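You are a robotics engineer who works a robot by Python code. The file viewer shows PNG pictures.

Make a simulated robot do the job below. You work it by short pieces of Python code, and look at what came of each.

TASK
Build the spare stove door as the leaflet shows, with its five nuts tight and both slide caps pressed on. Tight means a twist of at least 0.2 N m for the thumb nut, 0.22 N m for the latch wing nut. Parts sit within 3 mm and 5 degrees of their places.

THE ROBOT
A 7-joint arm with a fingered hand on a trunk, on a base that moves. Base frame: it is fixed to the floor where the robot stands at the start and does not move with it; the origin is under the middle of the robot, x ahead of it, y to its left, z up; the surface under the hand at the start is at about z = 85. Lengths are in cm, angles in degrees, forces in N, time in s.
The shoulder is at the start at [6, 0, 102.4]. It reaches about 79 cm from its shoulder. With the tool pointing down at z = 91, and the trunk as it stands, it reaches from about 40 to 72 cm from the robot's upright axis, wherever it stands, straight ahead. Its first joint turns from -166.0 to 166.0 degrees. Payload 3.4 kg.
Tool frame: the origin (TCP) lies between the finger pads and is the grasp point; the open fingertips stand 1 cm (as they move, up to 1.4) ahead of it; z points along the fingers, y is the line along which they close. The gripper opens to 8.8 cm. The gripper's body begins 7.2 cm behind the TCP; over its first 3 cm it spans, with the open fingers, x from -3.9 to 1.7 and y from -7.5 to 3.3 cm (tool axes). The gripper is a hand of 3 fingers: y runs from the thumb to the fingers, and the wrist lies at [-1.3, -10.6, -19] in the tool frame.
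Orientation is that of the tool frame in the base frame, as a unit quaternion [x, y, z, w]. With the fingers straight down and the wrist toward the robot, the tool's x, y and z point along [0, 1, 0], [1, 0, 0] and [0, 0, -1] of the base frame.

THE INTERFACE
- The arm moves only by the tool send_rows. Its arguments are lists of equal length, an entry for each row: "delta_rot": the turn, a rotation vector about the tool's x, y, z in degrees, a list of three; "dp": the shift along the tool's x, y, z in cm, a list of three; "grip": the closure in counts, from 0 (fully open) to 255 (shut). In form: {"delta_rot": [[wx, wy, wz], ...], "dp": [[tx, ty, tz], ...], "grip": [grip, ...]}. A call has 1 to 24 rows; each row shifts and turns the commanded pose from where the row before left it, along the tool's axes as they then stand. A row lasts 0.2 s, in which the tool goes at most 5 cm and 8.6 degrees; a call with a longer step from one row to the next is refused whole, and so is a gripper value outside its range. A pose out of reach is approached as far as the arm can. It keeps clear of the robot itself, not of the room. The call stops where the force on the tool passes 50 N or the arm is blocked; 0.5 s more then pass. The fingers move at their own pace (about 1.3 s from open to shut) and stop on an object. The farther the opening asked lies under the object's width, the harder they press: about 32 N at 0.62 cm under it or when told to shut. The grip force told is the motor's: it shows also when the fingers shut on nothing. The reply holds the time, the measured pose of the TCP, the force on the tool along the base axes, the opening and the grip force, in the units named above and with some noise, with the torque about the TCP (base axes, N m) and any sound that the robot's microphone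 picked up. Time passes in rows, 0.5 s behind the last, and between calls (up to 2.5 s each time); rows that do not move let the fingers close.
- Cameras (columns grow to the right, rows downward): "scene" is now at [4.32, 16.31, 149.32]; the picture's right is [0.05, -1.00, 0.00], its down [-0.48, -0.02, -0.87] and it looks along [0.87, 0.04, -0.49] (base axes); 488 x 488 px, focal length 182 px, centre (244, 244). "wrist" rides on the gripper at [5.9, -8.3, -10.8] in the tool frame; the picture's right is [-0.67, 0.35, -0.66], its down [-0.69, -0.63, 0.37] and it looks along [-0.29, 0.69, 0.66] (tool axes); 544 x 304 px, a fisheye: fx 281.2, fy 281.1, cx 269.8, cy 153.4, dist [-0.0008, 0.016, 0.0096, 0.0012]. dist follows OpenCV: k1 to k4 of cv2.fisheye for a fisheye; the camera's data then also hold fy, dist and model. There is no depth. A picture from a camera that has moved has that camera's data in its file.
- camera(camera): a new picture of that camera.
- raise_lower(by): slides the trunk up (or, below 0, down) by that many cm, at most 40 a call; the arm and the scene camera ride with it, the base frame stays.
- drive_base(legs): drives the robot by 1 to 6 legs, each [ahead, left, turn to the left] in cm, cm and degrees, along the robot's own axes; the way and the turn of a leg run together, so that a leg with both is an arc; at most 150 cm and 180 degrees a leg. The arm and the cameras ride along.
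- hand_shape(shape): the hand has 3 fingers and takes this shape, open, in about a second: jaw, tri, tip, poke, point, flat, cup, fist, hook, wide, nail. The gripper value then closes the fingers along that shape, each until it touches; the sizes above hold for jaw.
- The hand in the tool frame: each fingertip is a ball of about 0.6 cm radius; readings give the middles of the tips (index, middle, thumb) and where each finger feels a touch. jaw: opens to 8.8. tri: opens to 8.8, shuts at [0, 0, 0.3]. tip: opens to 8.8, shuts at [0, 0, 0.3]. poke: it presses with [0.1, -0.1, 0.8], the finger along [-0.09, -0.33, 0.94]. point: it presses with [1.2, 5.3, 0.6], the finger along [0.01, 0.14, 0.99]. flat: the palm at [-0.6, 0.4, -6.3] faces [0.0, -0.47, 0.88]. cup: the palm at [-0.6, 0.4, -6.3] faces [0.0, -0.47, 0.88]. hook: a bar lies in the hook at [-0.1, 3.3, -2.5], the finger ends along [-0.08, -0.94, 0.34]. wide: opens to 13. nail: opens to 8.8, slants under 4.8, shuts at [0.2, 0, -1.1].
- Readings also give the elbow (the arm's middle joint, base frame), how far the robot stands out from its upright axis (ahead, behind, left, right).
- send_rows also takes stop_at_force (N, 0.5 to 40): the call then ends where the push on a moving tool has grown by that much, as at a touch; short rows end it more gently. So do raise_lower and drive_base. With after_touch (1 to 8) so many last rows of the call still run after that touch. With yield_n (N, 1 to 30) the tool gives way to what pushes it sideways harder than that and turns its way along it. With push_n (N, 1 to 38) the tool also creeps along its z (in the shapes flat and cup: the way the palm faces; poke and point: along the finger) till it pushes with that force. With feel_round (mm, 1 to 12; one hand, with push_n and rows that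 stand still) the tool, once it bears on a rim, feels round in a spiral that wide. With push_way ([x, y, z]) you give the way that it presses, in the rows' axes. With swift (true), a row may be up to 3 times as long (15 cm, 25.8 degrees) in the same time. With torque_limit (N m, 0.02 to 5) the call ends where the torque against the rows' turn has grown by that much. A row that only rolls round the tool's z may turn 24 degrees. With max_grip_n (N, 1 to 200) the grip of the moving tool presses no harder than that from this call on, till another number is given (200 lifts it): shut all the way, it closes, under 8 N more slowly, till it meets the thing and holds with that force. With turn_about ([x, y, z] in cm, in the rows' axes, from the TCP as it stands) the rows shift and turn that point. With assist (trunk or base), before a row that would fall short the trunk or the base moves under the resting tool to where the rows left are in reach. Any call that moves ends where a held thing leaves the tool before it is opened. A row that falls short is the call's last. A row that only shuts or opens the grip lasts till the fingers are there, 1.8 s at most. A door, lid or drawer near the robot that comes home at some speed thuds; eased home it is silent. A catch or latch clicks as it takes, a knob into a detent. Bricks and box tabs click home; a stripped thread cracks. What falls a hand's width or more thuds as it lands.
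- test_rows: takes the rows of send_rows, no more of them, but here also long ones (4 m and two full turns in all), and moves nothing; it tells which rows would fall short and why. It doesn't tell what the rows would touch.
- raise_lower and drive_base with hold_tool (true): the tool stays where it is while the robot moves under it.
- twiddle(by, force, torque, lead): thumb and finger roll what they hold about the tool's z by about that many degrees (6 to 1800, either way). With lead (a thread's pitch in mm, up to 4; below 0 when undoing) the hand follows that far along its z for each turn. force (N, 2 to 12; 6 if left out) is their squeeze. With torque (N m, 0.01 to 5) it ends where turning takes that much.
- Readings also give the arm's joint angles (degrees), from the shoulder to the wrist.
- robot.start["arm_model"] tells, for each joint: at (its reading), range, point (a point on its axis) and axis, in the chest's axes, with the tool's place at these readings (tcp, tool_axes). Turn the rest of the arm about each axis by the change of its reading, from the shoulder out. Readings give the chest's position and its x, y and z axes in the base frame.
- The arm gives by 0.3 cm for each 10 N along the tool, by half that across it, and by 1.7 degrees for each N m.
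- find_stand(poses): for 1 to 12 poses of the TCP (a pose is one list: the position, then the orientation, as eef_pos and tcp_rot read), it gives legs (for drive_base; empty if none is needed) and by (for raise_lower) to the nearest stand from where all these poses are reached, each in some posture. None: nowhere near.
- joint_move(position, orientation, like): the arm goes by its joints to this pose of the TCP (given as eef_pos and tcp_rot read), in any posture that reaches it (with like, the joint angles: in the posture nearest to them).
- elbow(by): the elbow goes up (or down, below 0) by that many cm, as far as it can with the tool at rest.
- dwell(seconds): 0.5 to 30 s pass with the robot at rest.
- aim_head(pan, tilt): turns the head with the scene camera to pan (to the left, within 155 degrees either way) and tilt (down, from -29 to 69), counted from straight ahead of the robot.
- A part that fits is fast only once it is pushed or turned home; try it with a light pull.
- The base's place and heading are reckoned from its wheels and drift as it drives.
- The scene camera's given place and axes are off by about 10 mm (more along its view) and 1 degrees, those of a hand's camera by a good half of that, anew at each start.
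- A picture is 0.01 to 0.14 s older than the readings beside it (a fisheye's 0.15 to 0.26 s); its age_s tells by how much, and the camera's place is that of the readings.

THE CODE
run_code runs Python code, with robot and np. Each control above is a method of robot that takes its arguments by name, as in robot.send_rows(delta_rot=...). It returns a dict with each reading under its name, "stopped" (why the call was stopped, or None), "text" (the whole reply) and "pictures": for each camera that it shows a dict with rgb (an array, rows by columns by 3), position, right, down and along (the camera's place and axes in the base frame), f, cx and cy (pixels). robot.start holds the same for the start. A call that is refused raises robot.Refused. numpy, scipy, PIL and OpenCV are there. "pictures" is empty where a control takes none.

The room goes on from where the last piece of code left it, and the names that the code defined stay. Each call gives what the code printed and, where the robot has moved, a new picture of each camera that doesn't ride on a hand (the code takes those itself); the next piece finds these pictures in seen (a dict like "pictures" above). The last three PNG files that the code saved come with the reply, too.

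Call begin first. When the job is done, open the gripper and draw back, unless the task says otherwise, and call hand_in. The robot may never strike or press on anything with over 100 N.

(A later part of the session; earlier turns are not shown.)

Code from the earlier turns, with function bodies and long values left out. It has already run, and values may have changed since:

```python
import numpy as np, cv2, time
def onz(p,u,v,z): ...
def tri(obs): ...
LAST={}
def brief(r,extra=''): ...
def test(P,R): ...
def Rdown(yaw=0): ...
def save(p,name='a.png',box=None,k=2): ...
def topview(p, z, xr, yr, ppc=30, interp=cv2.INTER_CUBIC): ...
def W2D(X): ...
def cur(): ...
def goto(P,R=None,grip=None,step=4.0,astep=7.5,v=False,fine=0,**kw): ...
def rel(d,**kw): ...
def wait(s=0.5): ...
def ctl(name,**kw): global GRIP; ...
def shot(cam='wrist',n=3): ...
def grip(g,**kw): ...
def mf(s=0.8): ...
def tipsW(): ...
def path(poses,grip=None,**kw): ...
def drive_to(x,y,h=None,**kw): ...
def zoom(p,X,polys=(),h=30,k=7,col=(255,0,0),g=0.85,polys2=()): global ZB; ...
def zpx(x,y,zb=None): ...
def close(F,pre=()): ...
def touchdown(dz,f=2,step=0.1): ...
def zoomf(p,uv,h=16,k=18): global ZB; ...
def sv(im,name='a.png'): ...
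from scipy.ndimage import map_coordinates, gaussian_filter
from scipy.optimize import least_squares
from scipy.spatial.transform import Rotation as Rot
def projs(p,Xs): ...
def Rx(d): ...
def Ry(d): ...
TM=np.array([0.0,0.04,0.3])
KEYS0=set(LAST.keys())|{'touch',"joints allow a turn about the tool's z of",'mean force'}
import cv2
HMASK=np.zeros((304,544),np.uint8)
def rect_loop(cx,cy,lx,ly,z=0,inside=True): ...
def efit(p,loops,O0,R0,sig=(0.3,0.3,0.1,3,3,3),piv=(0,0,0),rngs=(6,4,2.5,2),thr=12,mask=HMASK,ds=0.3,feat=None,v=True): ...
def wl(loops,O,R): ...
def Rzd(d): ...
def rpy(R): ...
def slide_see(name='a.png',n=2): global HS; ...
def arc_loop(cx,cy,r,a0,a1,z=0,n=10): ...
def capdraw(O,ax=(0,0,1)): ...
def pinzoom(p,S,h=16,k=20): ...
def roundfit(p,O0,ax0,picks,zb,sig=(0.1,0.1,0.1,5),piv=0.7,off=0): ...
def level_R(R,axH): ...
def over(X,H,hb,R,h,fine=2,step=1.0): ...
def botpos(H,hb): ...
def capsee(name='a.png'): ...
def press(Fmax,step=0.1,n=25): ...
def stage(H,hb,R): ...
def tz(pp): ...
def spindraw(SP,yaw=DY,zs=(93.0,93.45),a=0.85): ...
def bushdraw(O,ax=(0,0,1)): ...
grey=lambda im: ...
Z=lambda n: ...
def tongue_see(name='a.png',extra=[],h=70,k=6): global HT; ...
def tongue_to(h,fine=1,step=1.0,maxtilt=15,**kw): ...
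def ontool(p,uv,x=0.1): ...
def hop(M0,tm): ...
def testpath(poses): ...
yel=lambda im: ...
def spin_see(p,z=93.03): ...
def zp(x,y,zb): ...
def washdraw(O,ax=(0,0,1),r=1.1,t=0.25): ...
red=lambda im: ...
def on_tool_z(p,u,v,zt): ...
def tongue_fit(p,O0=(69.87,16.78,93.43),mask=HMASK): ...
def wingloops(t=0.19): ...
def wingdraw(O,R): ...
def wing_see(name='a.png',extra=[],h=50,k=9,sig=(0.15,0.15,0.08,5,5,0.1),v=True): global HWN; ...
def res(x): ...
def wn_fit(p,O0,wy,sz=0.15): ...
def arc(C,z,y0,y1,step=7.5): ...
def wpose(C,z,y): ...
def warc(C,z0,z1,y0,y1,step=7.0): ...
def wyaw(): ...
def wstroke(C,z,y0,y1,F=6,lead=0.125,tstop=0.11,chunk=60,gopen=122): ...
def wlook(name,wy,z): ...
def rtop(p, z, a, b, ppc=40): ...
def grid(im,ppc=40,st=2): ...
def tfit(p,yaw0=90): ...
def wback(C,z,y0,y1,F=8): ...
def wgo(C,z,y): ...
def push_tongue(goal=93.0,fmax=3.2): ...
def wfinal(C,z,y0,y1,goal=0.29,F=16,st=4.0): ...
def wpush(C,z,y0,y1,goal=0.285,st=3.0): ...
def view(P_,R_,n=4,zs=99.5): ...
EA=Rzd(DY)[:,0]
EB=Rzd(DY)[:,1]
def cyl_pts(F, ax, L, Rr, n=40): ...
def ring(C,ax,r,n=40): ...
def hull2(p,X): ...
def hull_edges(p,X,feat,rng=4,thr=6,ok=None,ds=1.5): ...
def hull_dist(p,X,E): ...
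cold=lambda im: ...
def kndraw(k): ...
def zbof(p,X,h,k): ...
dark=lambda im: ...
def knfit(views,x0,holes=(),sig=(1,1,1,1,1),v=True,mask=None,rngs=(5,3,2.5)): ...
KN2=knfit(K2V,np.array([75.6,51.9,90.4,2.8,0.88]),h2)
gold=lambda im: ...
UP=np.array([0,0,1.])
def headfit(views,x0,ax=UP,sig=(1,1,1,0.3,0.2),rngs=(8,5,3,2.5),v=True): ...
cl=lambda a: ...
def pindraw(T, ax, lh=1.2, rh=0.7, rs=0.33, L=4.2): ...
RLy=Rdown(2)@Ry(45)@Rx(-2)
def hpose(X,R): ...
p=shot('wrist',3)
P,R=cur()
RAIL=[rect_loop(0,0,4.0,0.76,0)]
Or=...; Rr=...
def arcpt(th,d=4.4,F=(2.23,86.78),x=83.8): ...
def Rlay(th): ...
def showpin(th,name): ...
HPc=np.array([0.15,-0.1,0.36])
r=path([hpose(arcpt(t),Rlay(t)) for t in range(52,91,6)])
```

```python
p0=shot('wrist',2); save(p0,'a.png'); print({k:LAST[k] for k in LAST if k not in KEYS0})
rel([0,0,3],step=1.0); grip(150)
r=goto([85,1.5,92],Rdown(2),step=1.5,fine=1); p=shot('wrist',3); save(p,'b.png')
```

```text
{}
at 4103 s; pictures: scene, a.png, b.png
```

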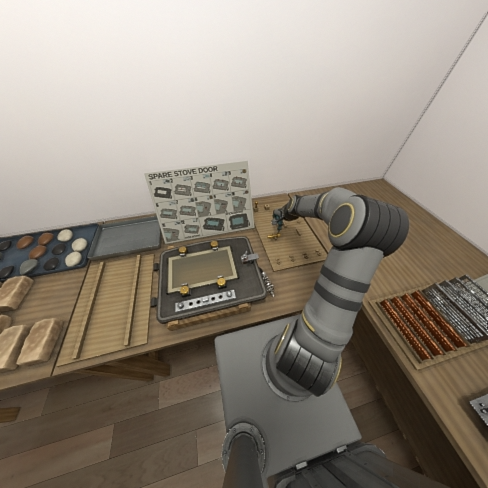

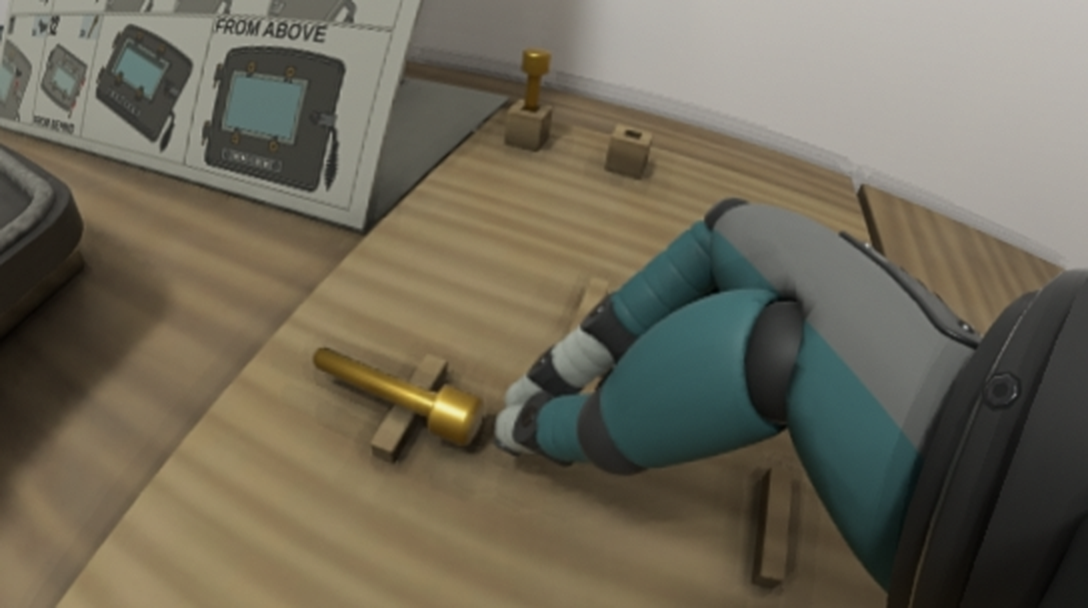

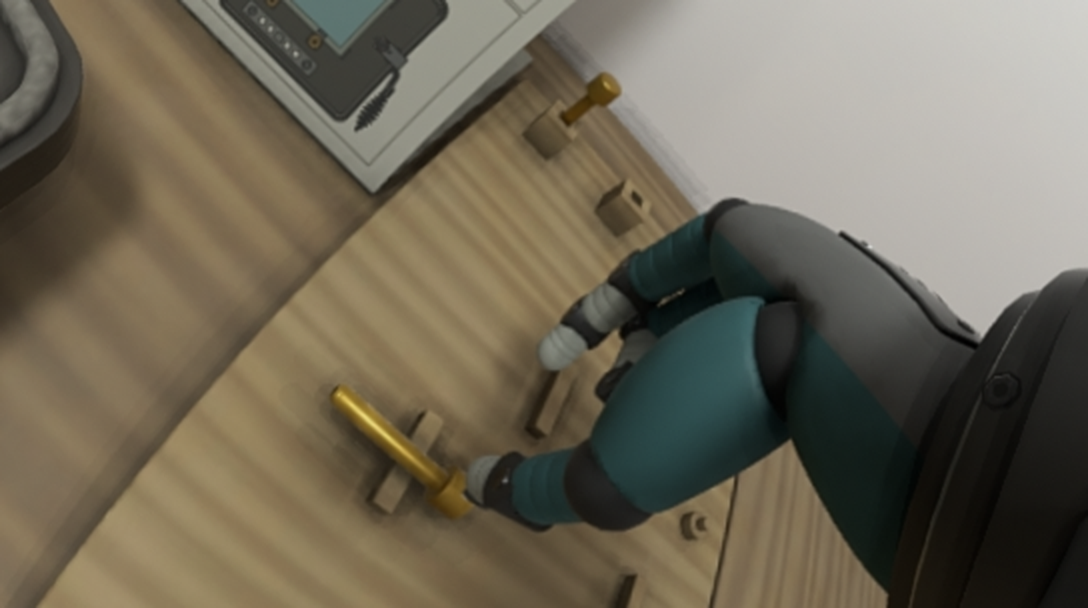

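```python
PD=dict(lh=1.0,rh=0.76,rs=0.36,L=4.55)
def udir(yaw,pit): a,b=np.radians([yaw,pit]); return np.array([np.cos(a)*np.cos(b),np.sin(a)*np.cos(b),np.sin(b)])   # from head to tip
def pin_parts(U,d,D):
    # U: centre of head underside, d: direction to tip
    Hh=np.vstack([ring(U-d*0.08,d,D['rh']),ring(U,d,D['rh']-0.08),ring(U-d*(D['lh']-0.08),d,D['rh']),ring(U-d*D['lh'],d,D['rh']-0.08)])
    Sh=np.vstack([ring(U,d,D['rs']),ring(U+d*(D['L']-0.2),d,D['rs']),ring(U+d*D['L'],d,D['rs']-0.12)])
    return Hh,Sh
def fingerpx(p,E,eqs=None):
    return np.zeros(len(E),bool)
def pinfit(views,x0,sig=(0.3,0.3,0.3,8,8),free=False,rngs=(7,4,2.5,2),thr=16,v=True,masks=None,extra=None):
    x0=np.r_[x0,PD['lh'],PD['rh'],PD['rs'],PD['L']]; sg=np.r_[sig,[0.2]*4 if free else [1e-3]*4]; n=len(views)
    x=np.r_[x0,np.zeros(2*n)]; un=lambda x:(x[:3],udir(x[3],x[4]),dict(lh=x[5],rh=x[6],rs=x[7],L=x[8]))
    for rng in rngs:
        Es=[]
        for i,p in enumerate(views):
            Hh,Sh=pin_parts(*un(x)); mk=None if masks is None else masks[i]
            ok=(lambda m: not mk[int(m[1]),int(m[0])]) if mk is not None else None
            E1=hull_edges(p,Hh,gold,rng,thr=thr,ds=1.0,ok=ok); E2=hull_edges(p,Sh,gold,rng,thr=thr,ds=1.0,ok=ok)
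            if len(E1): E1=E1[hull_dist(p,Sh,E1)>1.5]
            if len(E2): E2=E2[hull_dist(p,Hh,E2)>1.5]
            Es.append((E1,E2))
        def res(x):
            Hh,Sh=pin_parts(*un(x)); r=[]
            for i,p in enumerate(views):
                o=x[9+2*i:11+2*i]
                if len(Es[i][0]): r.append(hull_dist(p,Hh,Es[i][0]-o)/0.9)
                if len(Es[i][1]): r.append(hull_dist(p,Sh,Es[i][1]-o)/0.9)
            if extra is not None: r.append(extra(*un(x)[:2]))
            return np.r_[np.concatenate(r),x[9:]/(0.3 if n>1 else 1e-3),(x[:9]-x0)/sg]
        x=least_squares(res,x,loss='soft_l1').x
    if v: print('pin',x[:5].round(2),x[5:9].round(2) if free else '',x[9:].round(1) if n>1 else '',[(len(a),len(b)) for a,b in Es])
    return x[:5],x[5:9]
def pdraw(p,x):
    out=[]
    U,d=x[:3],udir(x[3],x[4]); return pindraw(U-d*PD['lh'],-d,PD['lh'],PD['rh'],PD['rs'],PD['L'])
def handmask(p):
    im=gaussian_filter(np.asarray(p['rgb']).astype(float),(0.7,0.7,0)); s=im.sum(-1)+1
    m=((im[...,0]-im[...,2])/s<0.045)&(HMASK>0)
    return cv2.dilate(m.astype(np.uint8),np.ones((5,5),np.uint8))
tp=tri([(p0,318/2,357/2),(p,336/2,393/2)]); ud=tri([(p0,438/2,409/2),(p,445/2,486/2)]); print(tp,ud)
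d=tp[0]-ud[0]; x0=np.r_[ud[0],np.degrees(np.arctan2(d[1],d[0])),np.degrees(np.arcsin(d[2]/np.linalg.norm(d)))]
xp,dims=pinfit([p0,p],x0,free=True,masks=[handmask(p0),handmask(p)])
PD=dict(lh=dims[0],rh=dims[1],rs=dims[2],L=dims[3])
sv(np.hstack([np.asarray(zoom(q,xp[:3]+[0,1.5,0.3],pdraw(q,xp),h=55,k=7)) for q in (p0,p)]),'a.png')
```

```text
(array([83.625,  5.211, 87.163]), [[-0.1, 0.1], [0.1, -0.1]]) (array([83.543,  0.624, 87.474]), [[0.4, -0.7], [-0.6, 0.4]])
pin [83.59  0.87 87.36 89.09 -3.11] [1.15 0.71 0.34 4.47] [ 0.2 -0.2 -0.1  0. ] [(71, 125), (49, 140)]
at 4103 s; pictures: a.png
```

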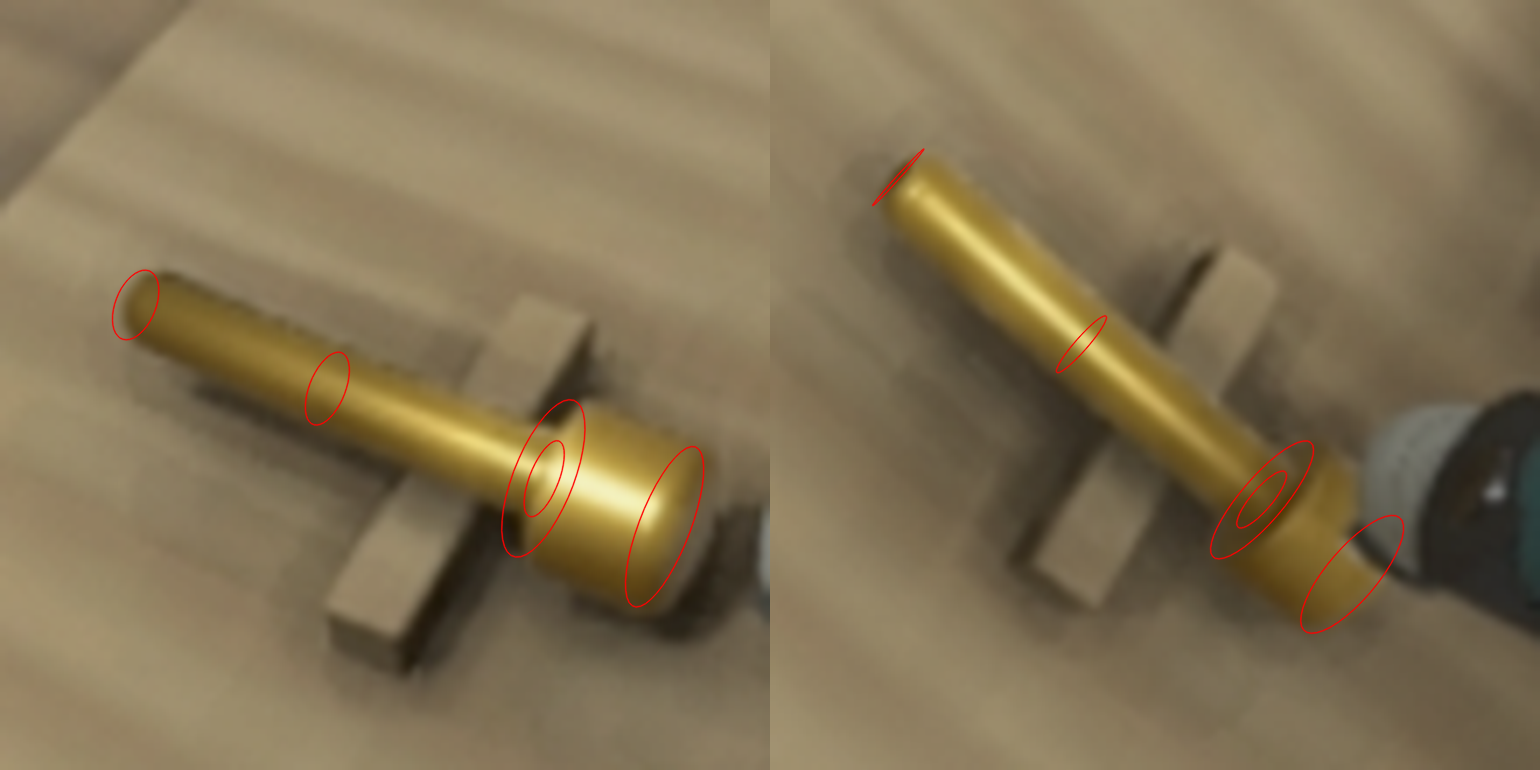

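```python
PD=dict(lh=1.12,rh=0.73,rs=0.345,L=4.55)
ctl('hand_shape',shape='tri'); grip(168)
RT_=Rdown(0)@Ry(-2)@Rx(-1.5)
r=goto(np.array([83.7,-2.2,89])-RT_@TM,RT_,step=1.5); r=goto(np.array([83.7,-2.2,87.1])-RT_@TM,RT_,step=0.7,fine=2)
p1=shot('wrist',4)
zs=[]
P0_=cur()[0].copy()
for i in range(12):
    rel([0,0,-0.06]); f=mf(0.5)
    if LAST.get('touch') or f[2]>1.2: break
P,R=cur(); print(P,LAST['eef_pos'],f,LAST.get('touch'),tipsW())
for t in LAST.get('touch') or []:
    if t: print('touch z',(P+R@np.array(t))[2])
rel([0,0,0.5])
xp,_=pinfit([p1],np.r_[83.6,0.75,87.13,89,0],sig=(0.3,0.3,0.02,5,0.5),masks=[handmask(p1)])
Or,Rr=efit(p1,RAIL,[83.78,1.85,86.78],Rzd(3),sig=(0.3,0.3,0.02,0.1,0.1,2),feat=grey,ds=0.12,mask=HMASK,rngs=(4,3,2),thr=6); print(Or.round(2),rpy(Rr))
sv(zoom(p1,xp[:3]+[0,1.5,0.3],pdraw(p1,xp)+wl(RAIL,Or,Rr),h=65,k=7),'a.png')
```

```text
[83.66  -2.185 86.906] [83.72, -2.17, 87.01] [0.23 0.09 0.78] [None, None, [0.45, -2.55, 1.02]] [[85.81 -1.55 86.65]
 [85.79 -2.91 86.51]
 [81.4  -2.19 86.6 ]]
touch z 85.80200563821188
pin [83.62  0.79 87.12 91.25  0.21]   [(78, 157)]
efit d [-0.01  0.1  -0.05  0.01  0.06 -0.02] n 61 of 78 med -0.32 mad 0.32
[83.77  1.94 86.73] [0.01 0.06 2.98]
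at 4118 s; pictures: scene, a.png
```

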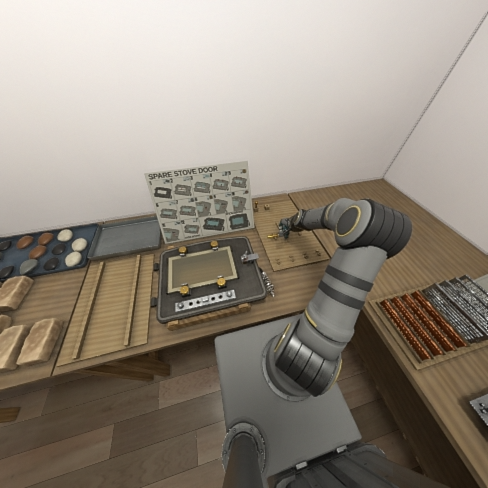

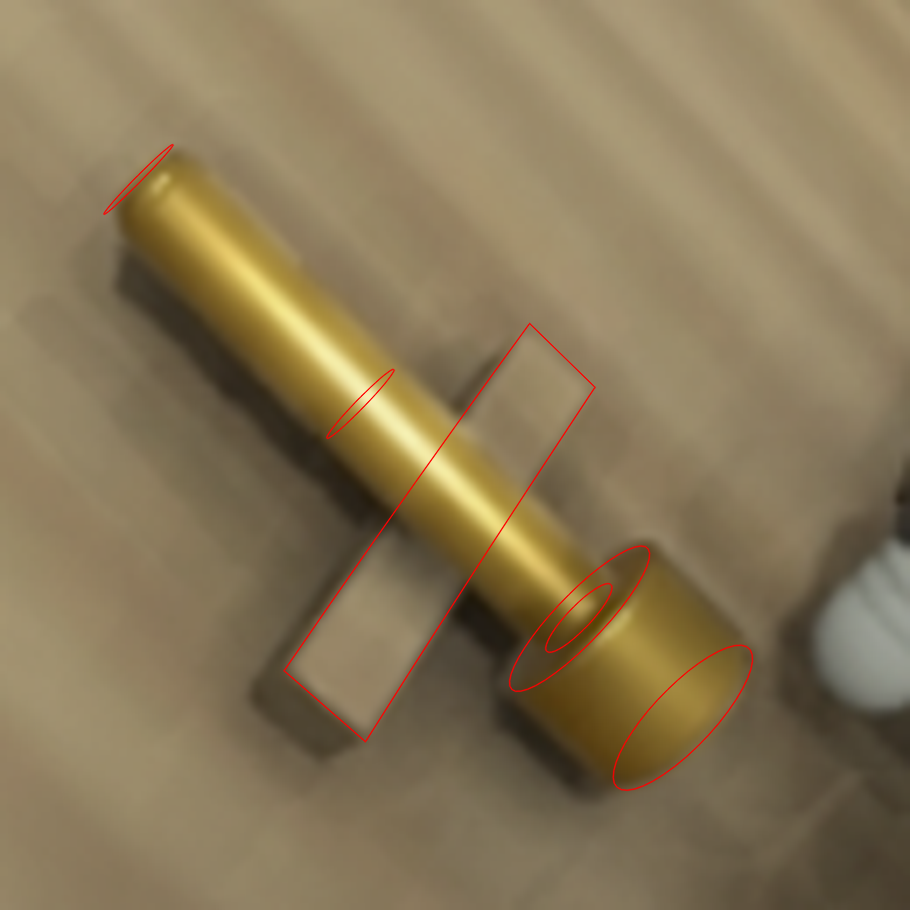

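```python
RT_=Rdown(4)@Ry(-1)@Rx(-1.5); HG_=np.array([-0.03,0.0,0.3])
xp,_=pinfit([p1],np.r_[83.68,0.75,87.03,91,0],sig=(0.3,0.3,0.01,5,0.3),masks=[handmask(p1)])
hcen=xp[:3]-udir(xp[3],0)*0.56; print(hcen)
r=goto(hcen+[0,-0.8,0]-RT_@HG_,RT_,step=0.5); r=goto(hcen-RT_@HG_,RT_,step=0.3,fine=2); brief(r); print(tipsW())
close(4); print(tipsW())
r=rel([0,0,0.8],step=0.3); brief(r)
def pin_see(name=None,extra=[],sig=(0.15,0.15,0.15,5,5),h=75,k=6,n=2):
    global HPN
    p=shot('wrist',n); P,R=cur(); U=P+R@HPN[0]; d=R@HPN[1]
    x0=np.r_[U,np.degrees(np.arctan2(d[1],d[0])),np.degrees(np.arcsin(d[2]))]
    # priors in the tool frame: the head stays between the tips, and the yaw is set by the two fingers
    def ex(U,d):
        c=R.T@(U-0.56*d-P); dd=R.T@d
        return np.array([(c[1]-PRI[0])/0.03,(c[2]-PRI[1])/0.08,(np.degrees(np.arcsin(dd[1]))-PRI[2])/0.7])
    x,_=pinfit([p],x0,sig=(0.5,0.5,0.5,20,20),masks=[handmask(p)],extra=ex,v=False,rngs=(6,4,2.5,2))
    U,d=x[:3],udir(x[3],x[4]); HPN=(R.T@(U-P),R.T@d)
    print('U',U.round(2),'dir',x[3:].round(1),'tip',(U+d*PD['L']).round(2),'| tool: head',(HPN[0]-0.56*HPN[1]).round(2),'yaw,pitch',np.degrees(np.arcsin(HPN[1][1:])).round(1),LAST['finger_gap'],LAST.get('touch'))
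    if name: sv(zoom(p,U+d*2,pdraw(p,x)+extra,h=h,k=k),name)
    return p,x
PRI=[0.0,0.3,3.0]
P,R=cur(); HPN=(np.array([0.53,0.03,0.3]),np.array([0.998,0.05,0.0]))
p,x=pin_see('a.png'); wait(4); p,x=pin_see('b.png')
```

```text
pin [83.69  0.77 87.04 91.23  0.19]   [(77, 157)]
[83.701  0.211 87.041]
 eef_pos=[83.62, 0.18, 87.44] tcp_rot=[0.682, 0.731, 0.002, 0.016] ft_force=[-0.7, 0.2, -0.7] torque=[-0.01, 0.0, 0.0] finger_gap=3.07 finger_force=0.0   joints allow a turn about the tool's z of: [160.0, -100.0]
[[85.78  1.02 87.11]
 [85.86 -0.33 86.94]
 [81.47  0.11 87.  ]]
 eef_pos=[83.62, 0.19, 87.43] tcp_rot=[0.682, 0.731, 0.002, 0.016] ft_force=[0.5, -0.4, 0.2] torque=[0.02, 0.0, 0.02] finger_gap=1.2 finger_force=3.4   mean force: [0.05, -0.25, 0.16] | touch: [[0.47, 0.64, 0.24], [-0.63, 0.53, 0.24], [-0.11, -0.94, 0.24]]
[[84.6   1.08 87.03]
 [84.71 -0.33 87.05]
 [82.28  0.21 87.13]]
 eef_pos=[83.74, 0.3, 88.27] tcp_rot=[0.682, 0.731, 0.002, 0.016] ft_force=[-0.7, 0.2, -1.0] torque=[-0.02, 0.02, 0.01] finger_gap=1.07 finger_force=4.1   touch: [[0.6, 0.55, 0.32], [-0.74, 0.52, 0.35], [-0.06, -0.84, 0.23]] | joints allow a turn about the tool's z of: [160.0, -100.0]
U [83.74  0.69 87.67] dir [86.9  6. ] tip [83.99  5.21 88.15] | tool: head [-0.1  -0.    0.55] yaw,pitch [ 7.3 -6.9] 1.07 [[0.6, 0.55, 0.32], [-0.74, 0.52, 0.35], [-0.06, -0.84, 0.23]]
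U [83.74  0.69 87.67] dir [87.2  6.3] tip [83.96  5.21 88.17] | tool: head [-0.1   0.    0.55] yaw,pitch [ 6.9 -7.2] 1.07 [[0.58, 0.64, 0.42], [-0.67, 0.57, 0.39], [-0.1, -0.88, 0.29]]
at 4130 s; pictures: scene, a.png, b.png
```

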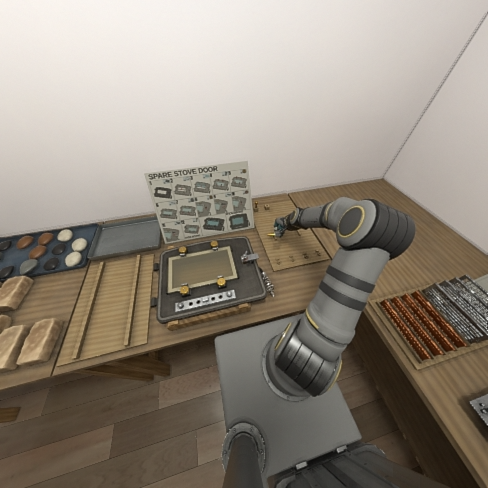

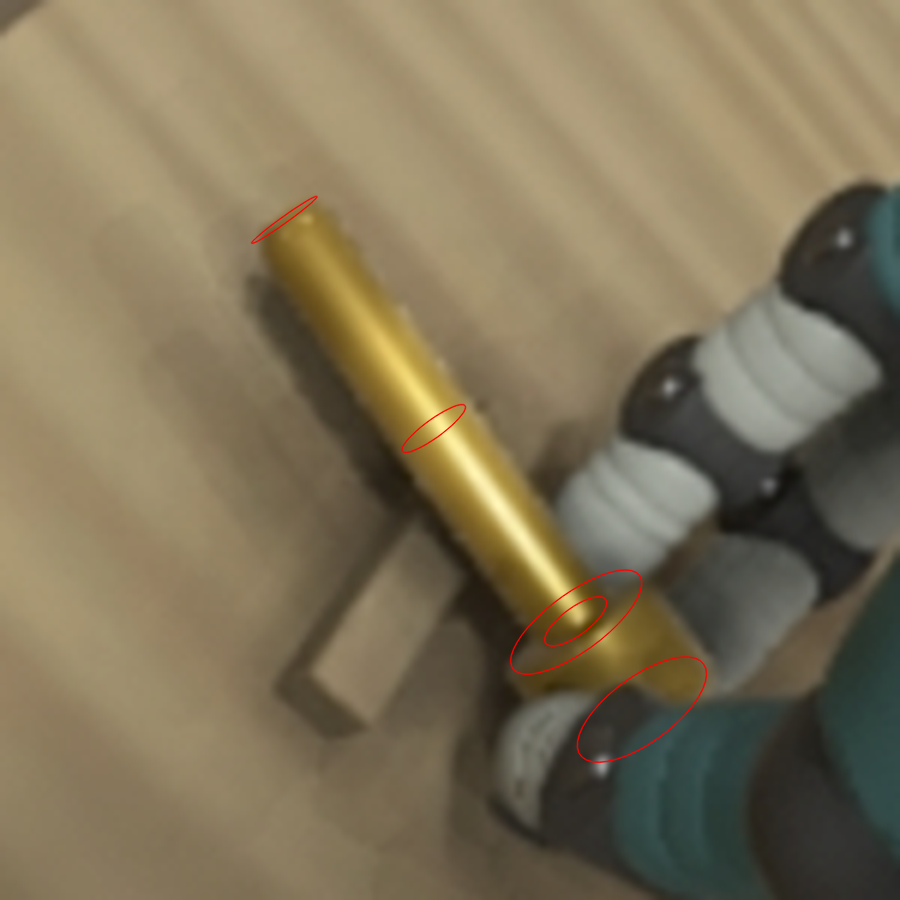

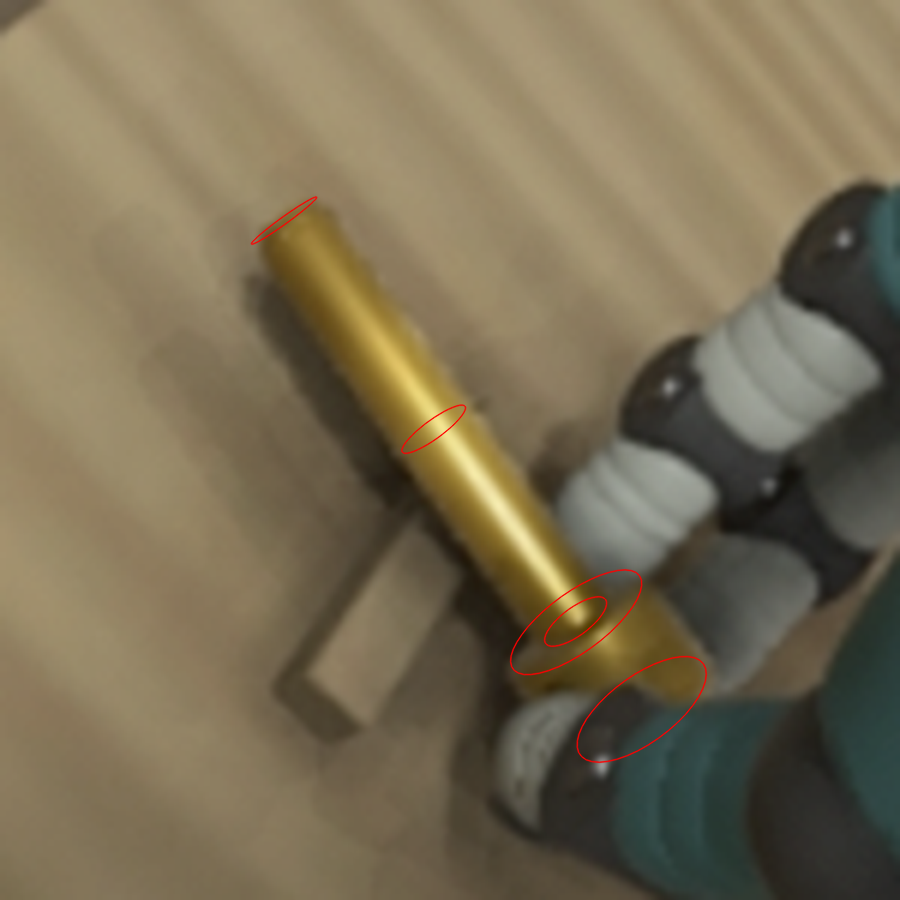

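```python
def tvg(p): 
    im=np.asarray(topview(p,85.87,(81,88),(-1,8),ppc=90)).astype(float); im=np.clip((im-40)*1.8,0,255).astype(np.uint8); return grid(im,90,1)
p2=shot('wrist',8)
sv(np.vstack([tvg(p1),tvg(p2)]),'a.png')
def shadowline(p,ys):
    im=np.asarray(topview(p,85.87,(82,86),(-1,8),ppc=40)).astype(float).mean(-1); out=[]
    for y in ys:
        c=int((8-y)*40); prof=gaussian_filter(im[:,c-6:c+7].mean(1),1); out.append(prof)
    return np.array(out)
xs=86-np.arange(160)/40
for q in (p1,p2):
    pr=shadowline(q,[3.0,3.6,4.2,4.8])
    for a in pr: print(' '.join(f'{v:3.0f}' for v in a[40:130:4]))
    print()
print(' '.join(f'{v%10:3.1f}' for v in xs[40:130:4]))
```

```text
114 134 191 212 164 111  88  72  59  45  28  27  29  47  63  66  70  77  79  79  81  85  87
111 127 177 204 164 115  92  77  67  55  32  30  33  51  66  68  74  80  81  82  86  89  93
107 117 156 186 154 113  88  73  62  50  35  34  36  55  70  73  77  85  86  89  92  94 101
103 108 134 156 139 110  83  67  57  52  42  40  42  54  77  86  93 100  99 100 103 106 112

 36  37  39  42  49  65  73  74  76  77  77  74  75  78  80  81  83  88  92  94  97 103 105
 40  42  45  52  71  81  81  83  83  82  79  80  83  85  86  87  92  97  99 102 109 111 112
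 45  51  67  88  97  95  96  96  95  92  91  91  92  93  94  98 103 106 111 118 121 122 123
 79  91 105 114 114 114 112 109 103 100  99  99  99  99 104 108 109 113 119 123 124 125 126

5.0 4.9 4.8 4.7 4.6 4.5 4.4 4.3 4.2 4.1 4.0 3.9 3.8 3.7 3.6 3.5 3.4 3.3 3.2 3.1 3.0 2.9 2.8
at 4130 s; pictures: a.png
```

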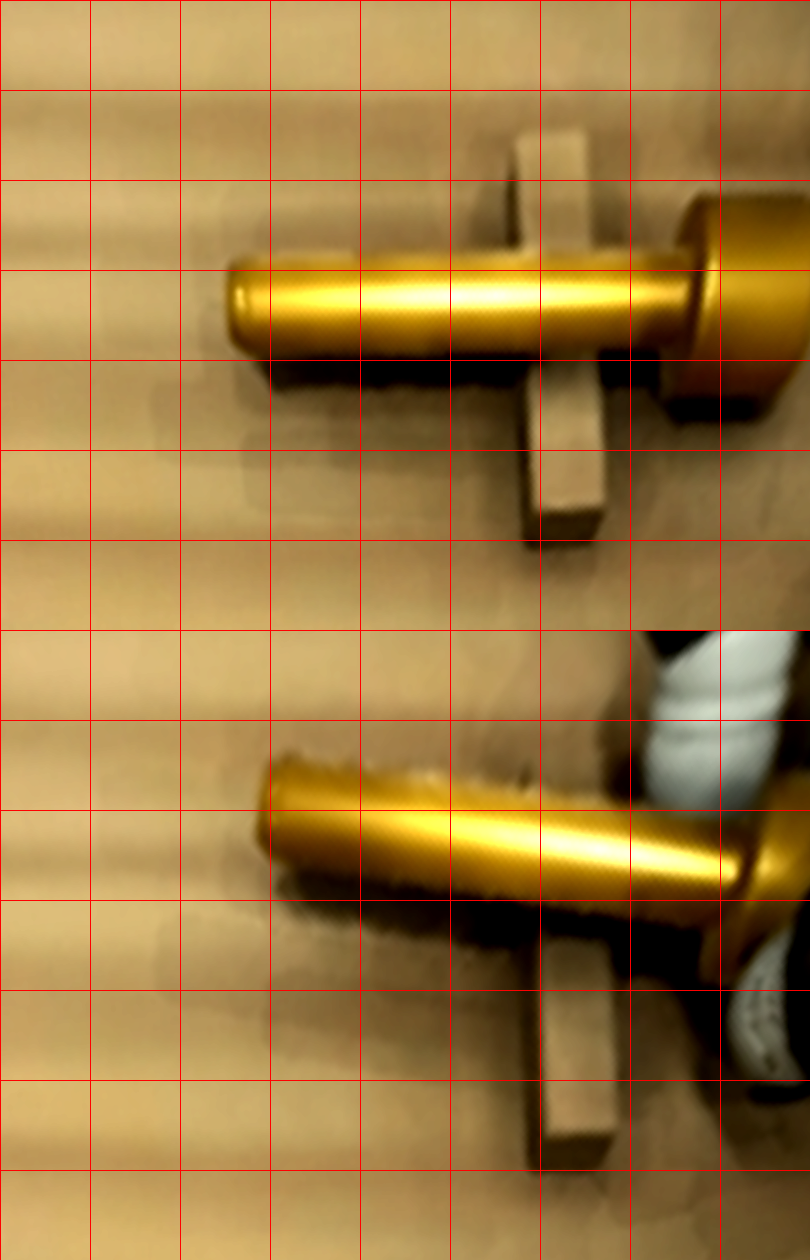

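```python
PRI=[-0.13,0.33,14.5]
p,x=pin_see()
def Rins(dH,phi=68):
    # tool orientation that turns the held direction dH onto -a, hand rolled by phi toward the left side
    f=np.radians(phi); xw=-EA; yw=EB*np.cos(f)-UP*np.sin(f); zw=np.cross(xw,yw); R0=np.c_[xw,yw,zw]
    v=np.cross(dH,[1,0,0]); s=np.linalg.norm(v)
    return R0@Rot.from_rotvec(v/s*np.arcsin(s)).as_matrix()
rel([0,0,4],step=1.5); r=goto([76,4,101],Rdown(20),step=3); brief(r)
r=drive_to(28,48); brief(r)
r=goto([77,52,100],Rdown(90),step=3); brief(r)
p,x=pin_see('a.png')
RI=Rins(HPN[1]); print(RI@HPN[1],RI[:,2])
def tip_pose(T,R): return (np.array(T)-R@(HPN[0]+HPN[1]*PD['L']),R)
print(test(*tip_pose(KN2[:3]+EA*0.5+[0,0,4],RI)))
```

```text
U [83.68  0.7  87.74] dir [79.5 -2.2] tip [84.5   5.17 87.57] | tool: head [-0.07 -0.13  0.4 ] yaw,pitch [14.4  1.5] 1.07 [[0.58, 0.64, 0.42], [-0.67, 0.57, 0.39], [-0.1, -0.88, 0.29]]
 eef_pos=[75.97, 4.08, 101.01] tcp_rot=[0.574, 0.819, 0.0, 0.002] ft_force=[0.4, 0.4, -0.3] torque=[0.0, 0.01, -0.01] finger_gap=1.06 finger_force=4.1   touch: [[0.62, 0.72, 0.48], [-0.67, 0.46, 0.4], [-0.05, -0.88, 0.27]] | joints allow a turn about the tool's z of: [190.0, -130.0]
base [28.15, 48.09, 2.8] None
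 eef_pos=[74.61, 38.74, 100.99] tcp_rot=[0.575, 0.818, 0.0, 0.001] ft_force=[0.4, 0.0, -0.3] torque=[-0.03, 0.0, 0.05] finger_gap=0.93 finger_force=3.8   touch: [[0.52, 0.65, 0.39], [-0.71, 0.44, 0.43], [-0.13, -0.89, 0.27]]
 eef_pos=[77.12, 52.04, 99.99] tcp_rot=[-0.001, 1.0, -0.001, 0.0] ft_force=[0.1, 0.2, -1.2] torque=[0.0, 0.0, -0.02] finger_gap=0.92 finger_force=4.2   touch: [[0.47, 0.67, 0.4], [-0.71, 0.52, 0.44], [-0.12, -0.85, 0.37]] | joints allow a turn about the tool's z of: [80.0, -70.0]
U [76.65 51.99 99.54] dir [165.5  -9.8] tip [72.31 53.11 98.76] | tool: head [-0.11 -0.16  0.37] yaw,pitch [14.3  9.8] 0.92 [[0.47, 0.67, 0.4], [-0.71, 0.52, 0.44], [-0.12, -0.85, 0.37]]
[-0.999 -0.049  0.   ] [-0.125 -0.929 -0.349]
every row is in reach
fingertips at the last pose, as now bent (base frame): [[80.0, 52.7, 93.9], [81.4, 52.6, 93.5], [81.3, 51.9, 95.8]]
at 4138 s; pictures: scene, a.png
```

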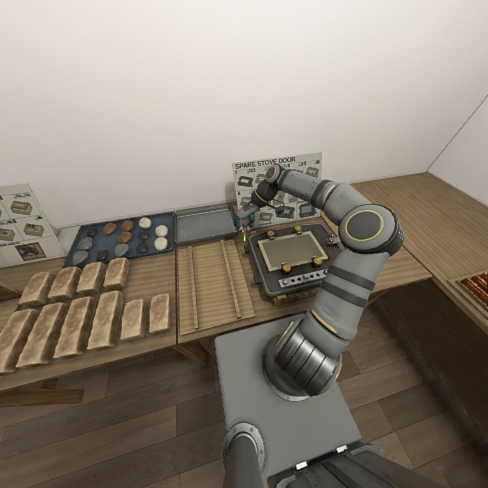

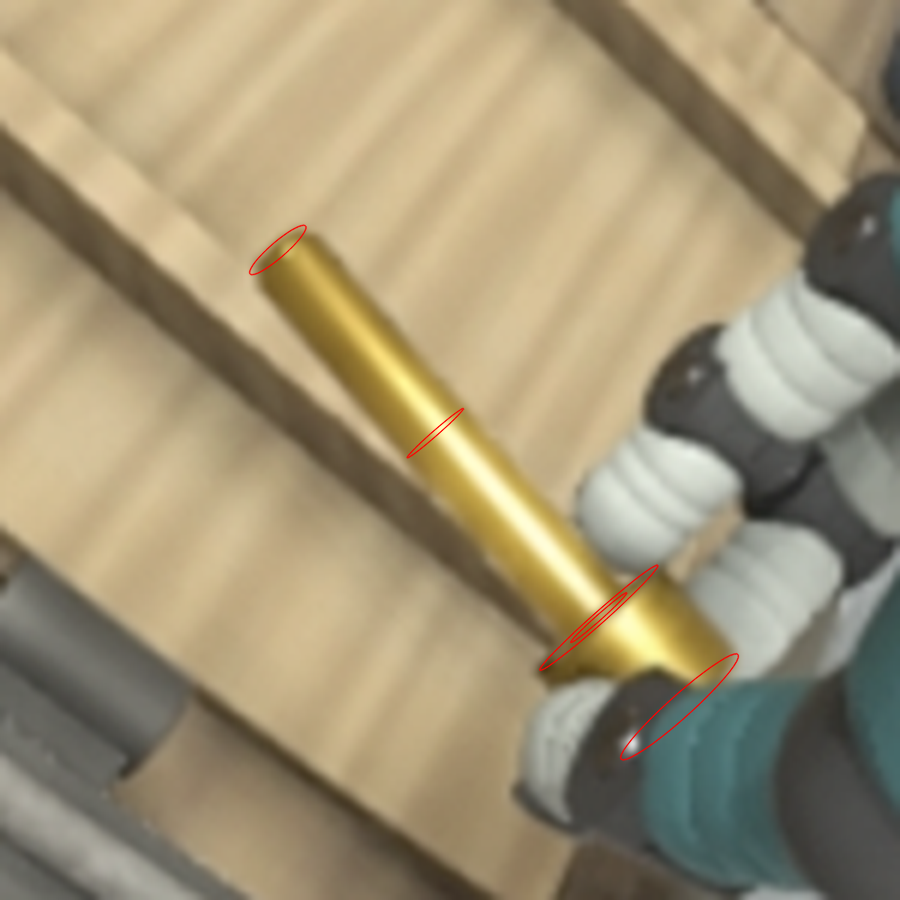

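```python
def scene_pin(name='b.png',n=12,h=14,k=26):
    ps=shot('scene',n); P,R=cur(); U=P+R@HPN[0]; d=R@HPN[1]
    return ps,U,d
ps,U,d=scene_pin()
q=projs(ps,np.array([U-d*1.12,U,U+d*4.55])); print(q)
sv(np.hstack([np.asarray(zoom(ps,U+d*2,[],h=14,k=24)),np.asarray(zoom(ps,U+d*2,pindraw(U-d*1.12,-d,1.12,0.73,0.345,4.55),h=14,k=24))]),'b.png'); print(ZB)
G=gold(np.asarray(ps['rgb']).astype(float)); u0,v0=np.round(q[1]).astype(int)
print(np.round(G[v0-6:v0+14,u0-7:u0+7]).astype(int), u0-7,v0-6)
```

```text
[[243.061 232.093]
 [242.946 234.505]
 [242.457 244.714]]
(np.int64(229), np.int64(225), 24)
[[  9  13  13  10  10  14  16  43  60  56  59  27  14  13]
 [ 10  17  26  20  20  22  13  22  67  82  82  44  26  35]
 [  9  25  34  37  46  19  13  20  54  70  76  51  41  42]
 [ 23  43  40  35  31  22  25  42  62  67  74  53  44  48]
 [ 39  55  45  39  43  40  55  77  65  74  71  53  46  46]
 [ 47  48  43  42  44  40  60  91  64  76  70  48  41  41]
 [ 48  44  38  41  43  43  70 103  61  83  78  47  40  36]
 [ 42  40  40  42  44  48  84 108  57  85  84  48  35  23]
 [ 45  43  44  46  43  51  89 101  53  83  82  43  27  14]
 [ 43  43  45  45  44  48  87  98  49  80  77  46  23  13]
 [ 42  44  42  43  44  48  82  92  46  72  70  47  21  12]
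 [ 43  42  43  43  44  48  77  81  42  62  62  43  21  12]
 [ 45  44  45  45  44  48  64  96  65  80  54  40  29  14]
 [ 50  45  46  47  45  48  52  62  68  58  40  35  27  15]
 [ 50  45  45  44  42  43  43  41  47  44  38  36  32  20]
 [ 50  42  42  40  42  43  44  43  46  46  40  36  34  23]
 [ 57  47  45  47  46  46  43  41  37  37  33  27  29  23]
 [ 60  47  43  45  44  43  41  41  42  37  34  27  23  23]
 [ 57  49  44  45  45  44  41  37  45  29  20  22  21  17]
 [ 54  52  46  46  46  45  42  35  40  25  15  18  18  14]] 236 229
at 4138 s; pictures: b.png
```

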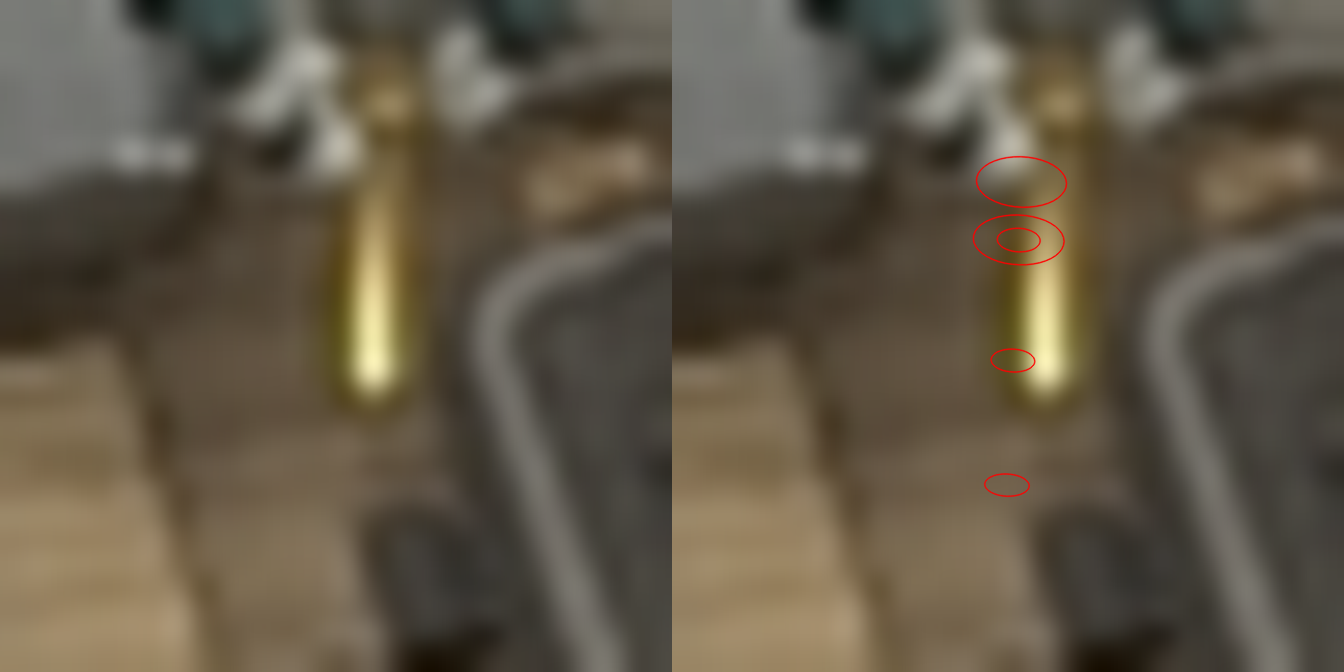

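```python
r=goto(*tip_pose(KN2[:3]+EA*0.9+EB*0.5+[0,0,4],RI),step=2.5,astep=7); brief(r); print(LAST['joint angles'],LAST['elbow'])
p,x=pin_see()
RI=Rins(HPN[1])
r=goto(*tip_pose(KN2[:3]+EA*0.9+EB*0.3+[0,0,0.0],RI),step=0.8,fine=1,stop_at_force=4); brief(r)
p,x=pin_see('a.png',extra=kndraw(KN2),h=90,k=5); save(p,'c.png')
ps=shot('scene',10); sv(np.asarray(zoom(ps,KN2[:3],[],h=18,k=22)),'b.png')
```

```text
eef_pos=[81.41, 53.23, 94.68] tcp_rot=[-0.077, 0.819, -0.554, -0.128] ft_force=[0.5, 0.3, -0.6] torque=[0.02, 0.02, -0.03] finger_gap=1.04 finger_force=3.7   touch: [[0.61, 0.65, 0.35], [-0.72, 0.6, 0.42], [0.01, -0.87, 0.32]] | joints allow a turn about the tool's z of: [180.0, 0.0]
[-8.0, 72.5, 29.6, 30.3, -50.3, 108.8, -70.3] [58.91, 54.85, 112.58]
U [80.95 52.67 94.62] dir [-176.5   -1.2] tip [76.41 52.39 94.52] | tool: head [-0.08 -0.12  0.46] yaw,pitch [15.3 10.9] 1.04 [[0.61, 0.65, 0.35], [-0.72, 0.6, 0.42], [0.01, -0.87, 0.32]]
 eef_pos=[81.49, 52.92, 90.71] tcp_rot=[-0.077, 0.816, -0.556, -0.14] ft_force=[-0.5, 0.0, -1.3] torque=[-0.03, -0.01, -0.03] finger_gap=1.04 finger_force=4.3   touch: [[0.56, 0.63, 0.4], [-0.76, 0.65, 0.41], [-0.08, -0.8, 0.31]] | joints allow a turn about the tool's z of: [180.0, 0.0]
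U [80.95 52.49 90.73] dir [-177.9    1.7] tip [76.4  52.32 90.87] | tool: head [-0.02 -0.15  0.39] yaw,pitch [13.9  9.6] 1.04 [[0.56, 0.63, 0.4], [-0.76, 0.65, 0.41], [-0.08, -0.8, 0.31]]
at 4143 s; pictures: scene, a.png, c.png, b.png
```

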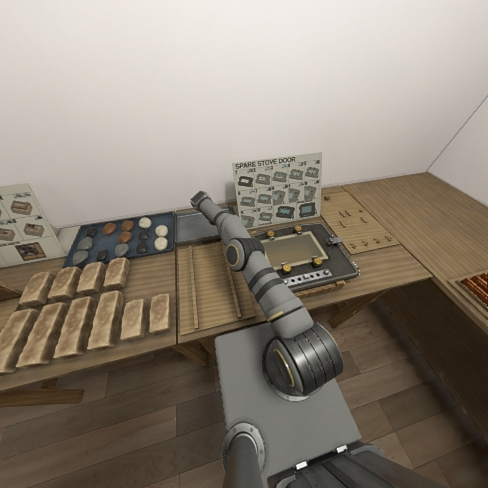

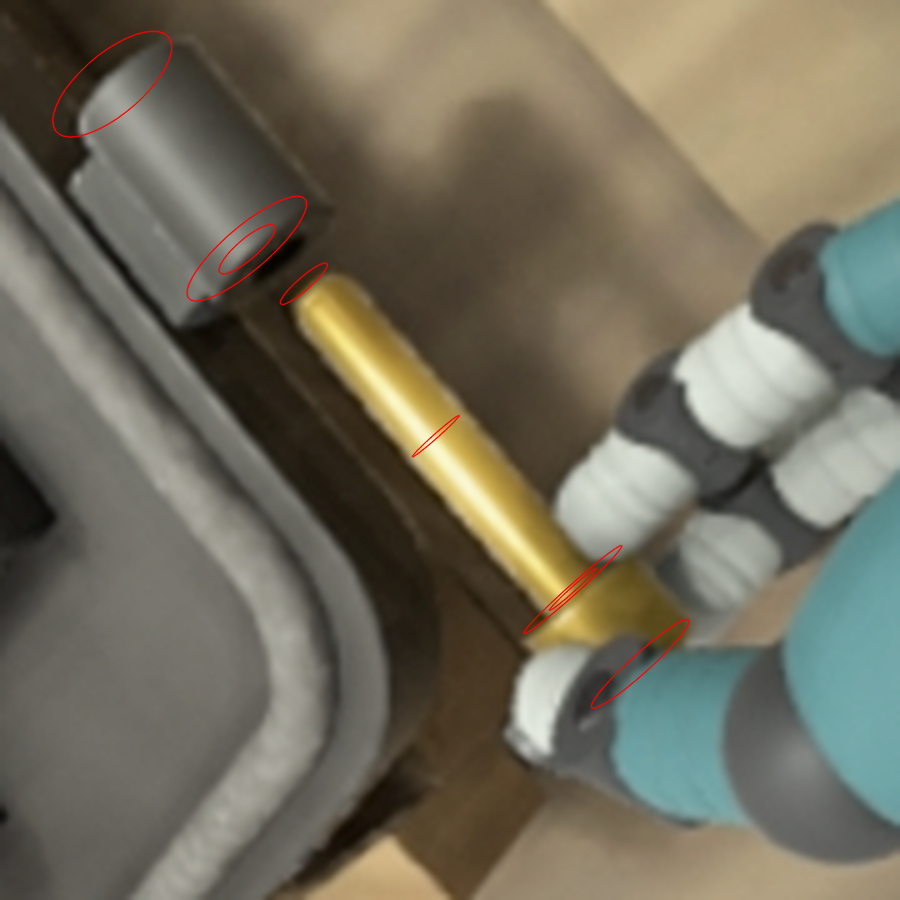

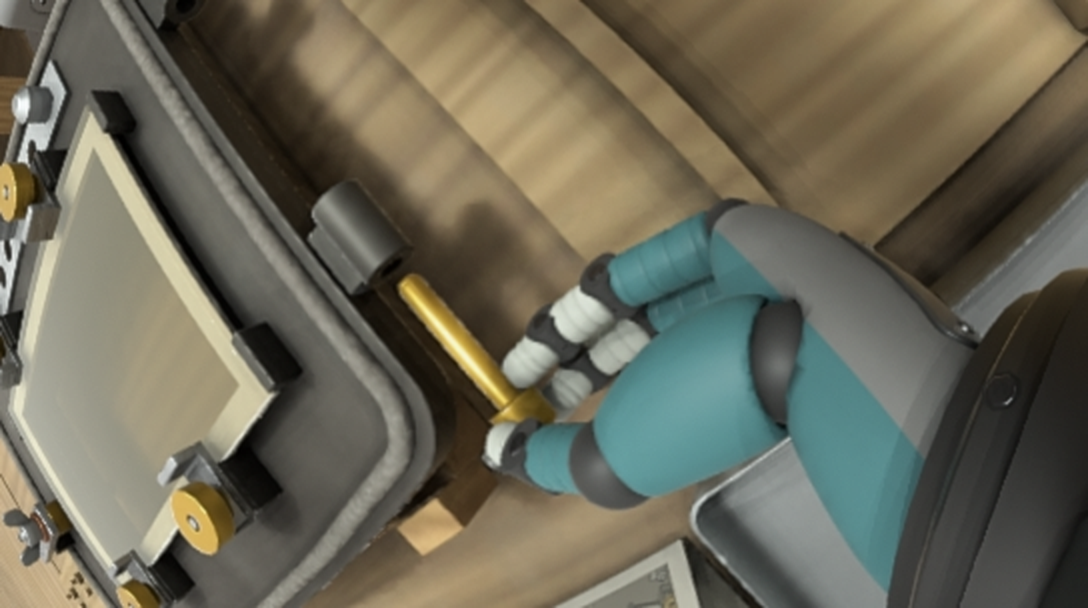

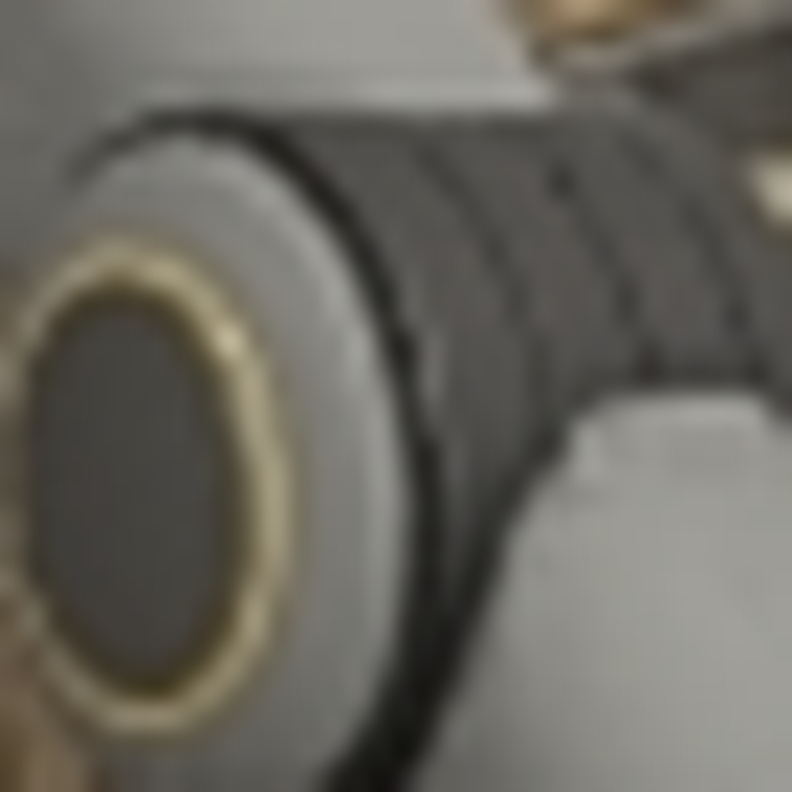

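```python
zbk=ZB if False else zbof(p,x[:3]+udir(x[3],x[4])*2,90,5)
uvb=zpx(275,254,zbk)
for z in (90.4,90.6,90.8,91.0): print(z,W2D(onz(p,*uvb,z)).round(2),onz(p,*uvb,z).round(2))
Kb=onz(p,*uvb,90.62)
def tipW(): P,R=cur(); return P+R@(HPN[0]+HPN[1]*PD['L'])
def tip_lat(p):
    # sideways place of the shank near its tip, in pixels, on fixed image lines
    G=gaussian_filter(np.asarray(p['rgb']).astype(float),(0.5,0.5,0)); G=(G[...,0]+G[...,1])/2-G[...,2]; out=[]
    for c,n in TLN:
        s=np.arange(-13,13.01,0.25); pp=c+s[:,None]*n; v=map_coordinates(G,[pp[:,1],pp[:,0]],order=1); w=np.clip(v-0.5*v.max(),0,0.2*v.max()); out.append((s*w).sum()/w.sum())
    return np.array(out)
def set_lines(p):
    global TLN
    P,R=p['P'],p['R']; U=P+R@HPN[0]; d=R@HPN[1]; q=projs(p,np.array([U+d*t for t in (3.6,3.9,4.15,1.2)])); t=q[0]-q[3]; t/=np.linalg.norm(t); TLN=[(c,np.array([-t[1],t[0]])) for c in q]
RI=cur()[1]
goto(*tip_pose(Kb+EA*0.9+[0,0,1.9],RI),step=0.7); goto(*tip_pose(Kb-EA*0.8+[0,0,1.75],RI),step=0.7,fine=1)
p=shot('wrist',2); set_lines(p); l0=tip_lat(p); print(l0.round(2))
for i in range(12):
    rel([0,0,-0.08]); p=shot('wrist',2); l=tip_lat(p)-l0; print(tipW().round(2),l.round(2),LAST['ft_force'],LAST['finger_gap'])
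    if abs(l[:3].mean())>0.8: break
sv(zoom(p,tipW(),[],h=60,k=7),'a.png')
```

```text
90.4 [ 7.08 16.87 90.4 ] [75.78 51.97 90.4 ]
90.6 [ 7.15 16.99 90.6 ] [75.84 52.09 90.6 ]
90.8 [ 7.21 17.11 90.8 ] [75.9  52.21 90.8 ]
91.0 [ 7.28 17.23 91.  ] [75.96 52.33 91.  ]
[-3.55 -3.91 -3.77 -2.89]
[75.07 52.07 92.31] [-0.02  0.    0.02  0.02] [0.5, -1.2, -1.2] 0.94
[75.06 52.07 92.23] [-2.22 -2.02 -2.01 -1.  ] [-0.3, 0.4, 0.2] 0.88
at 4148 s; pictures: scene, a.png
```

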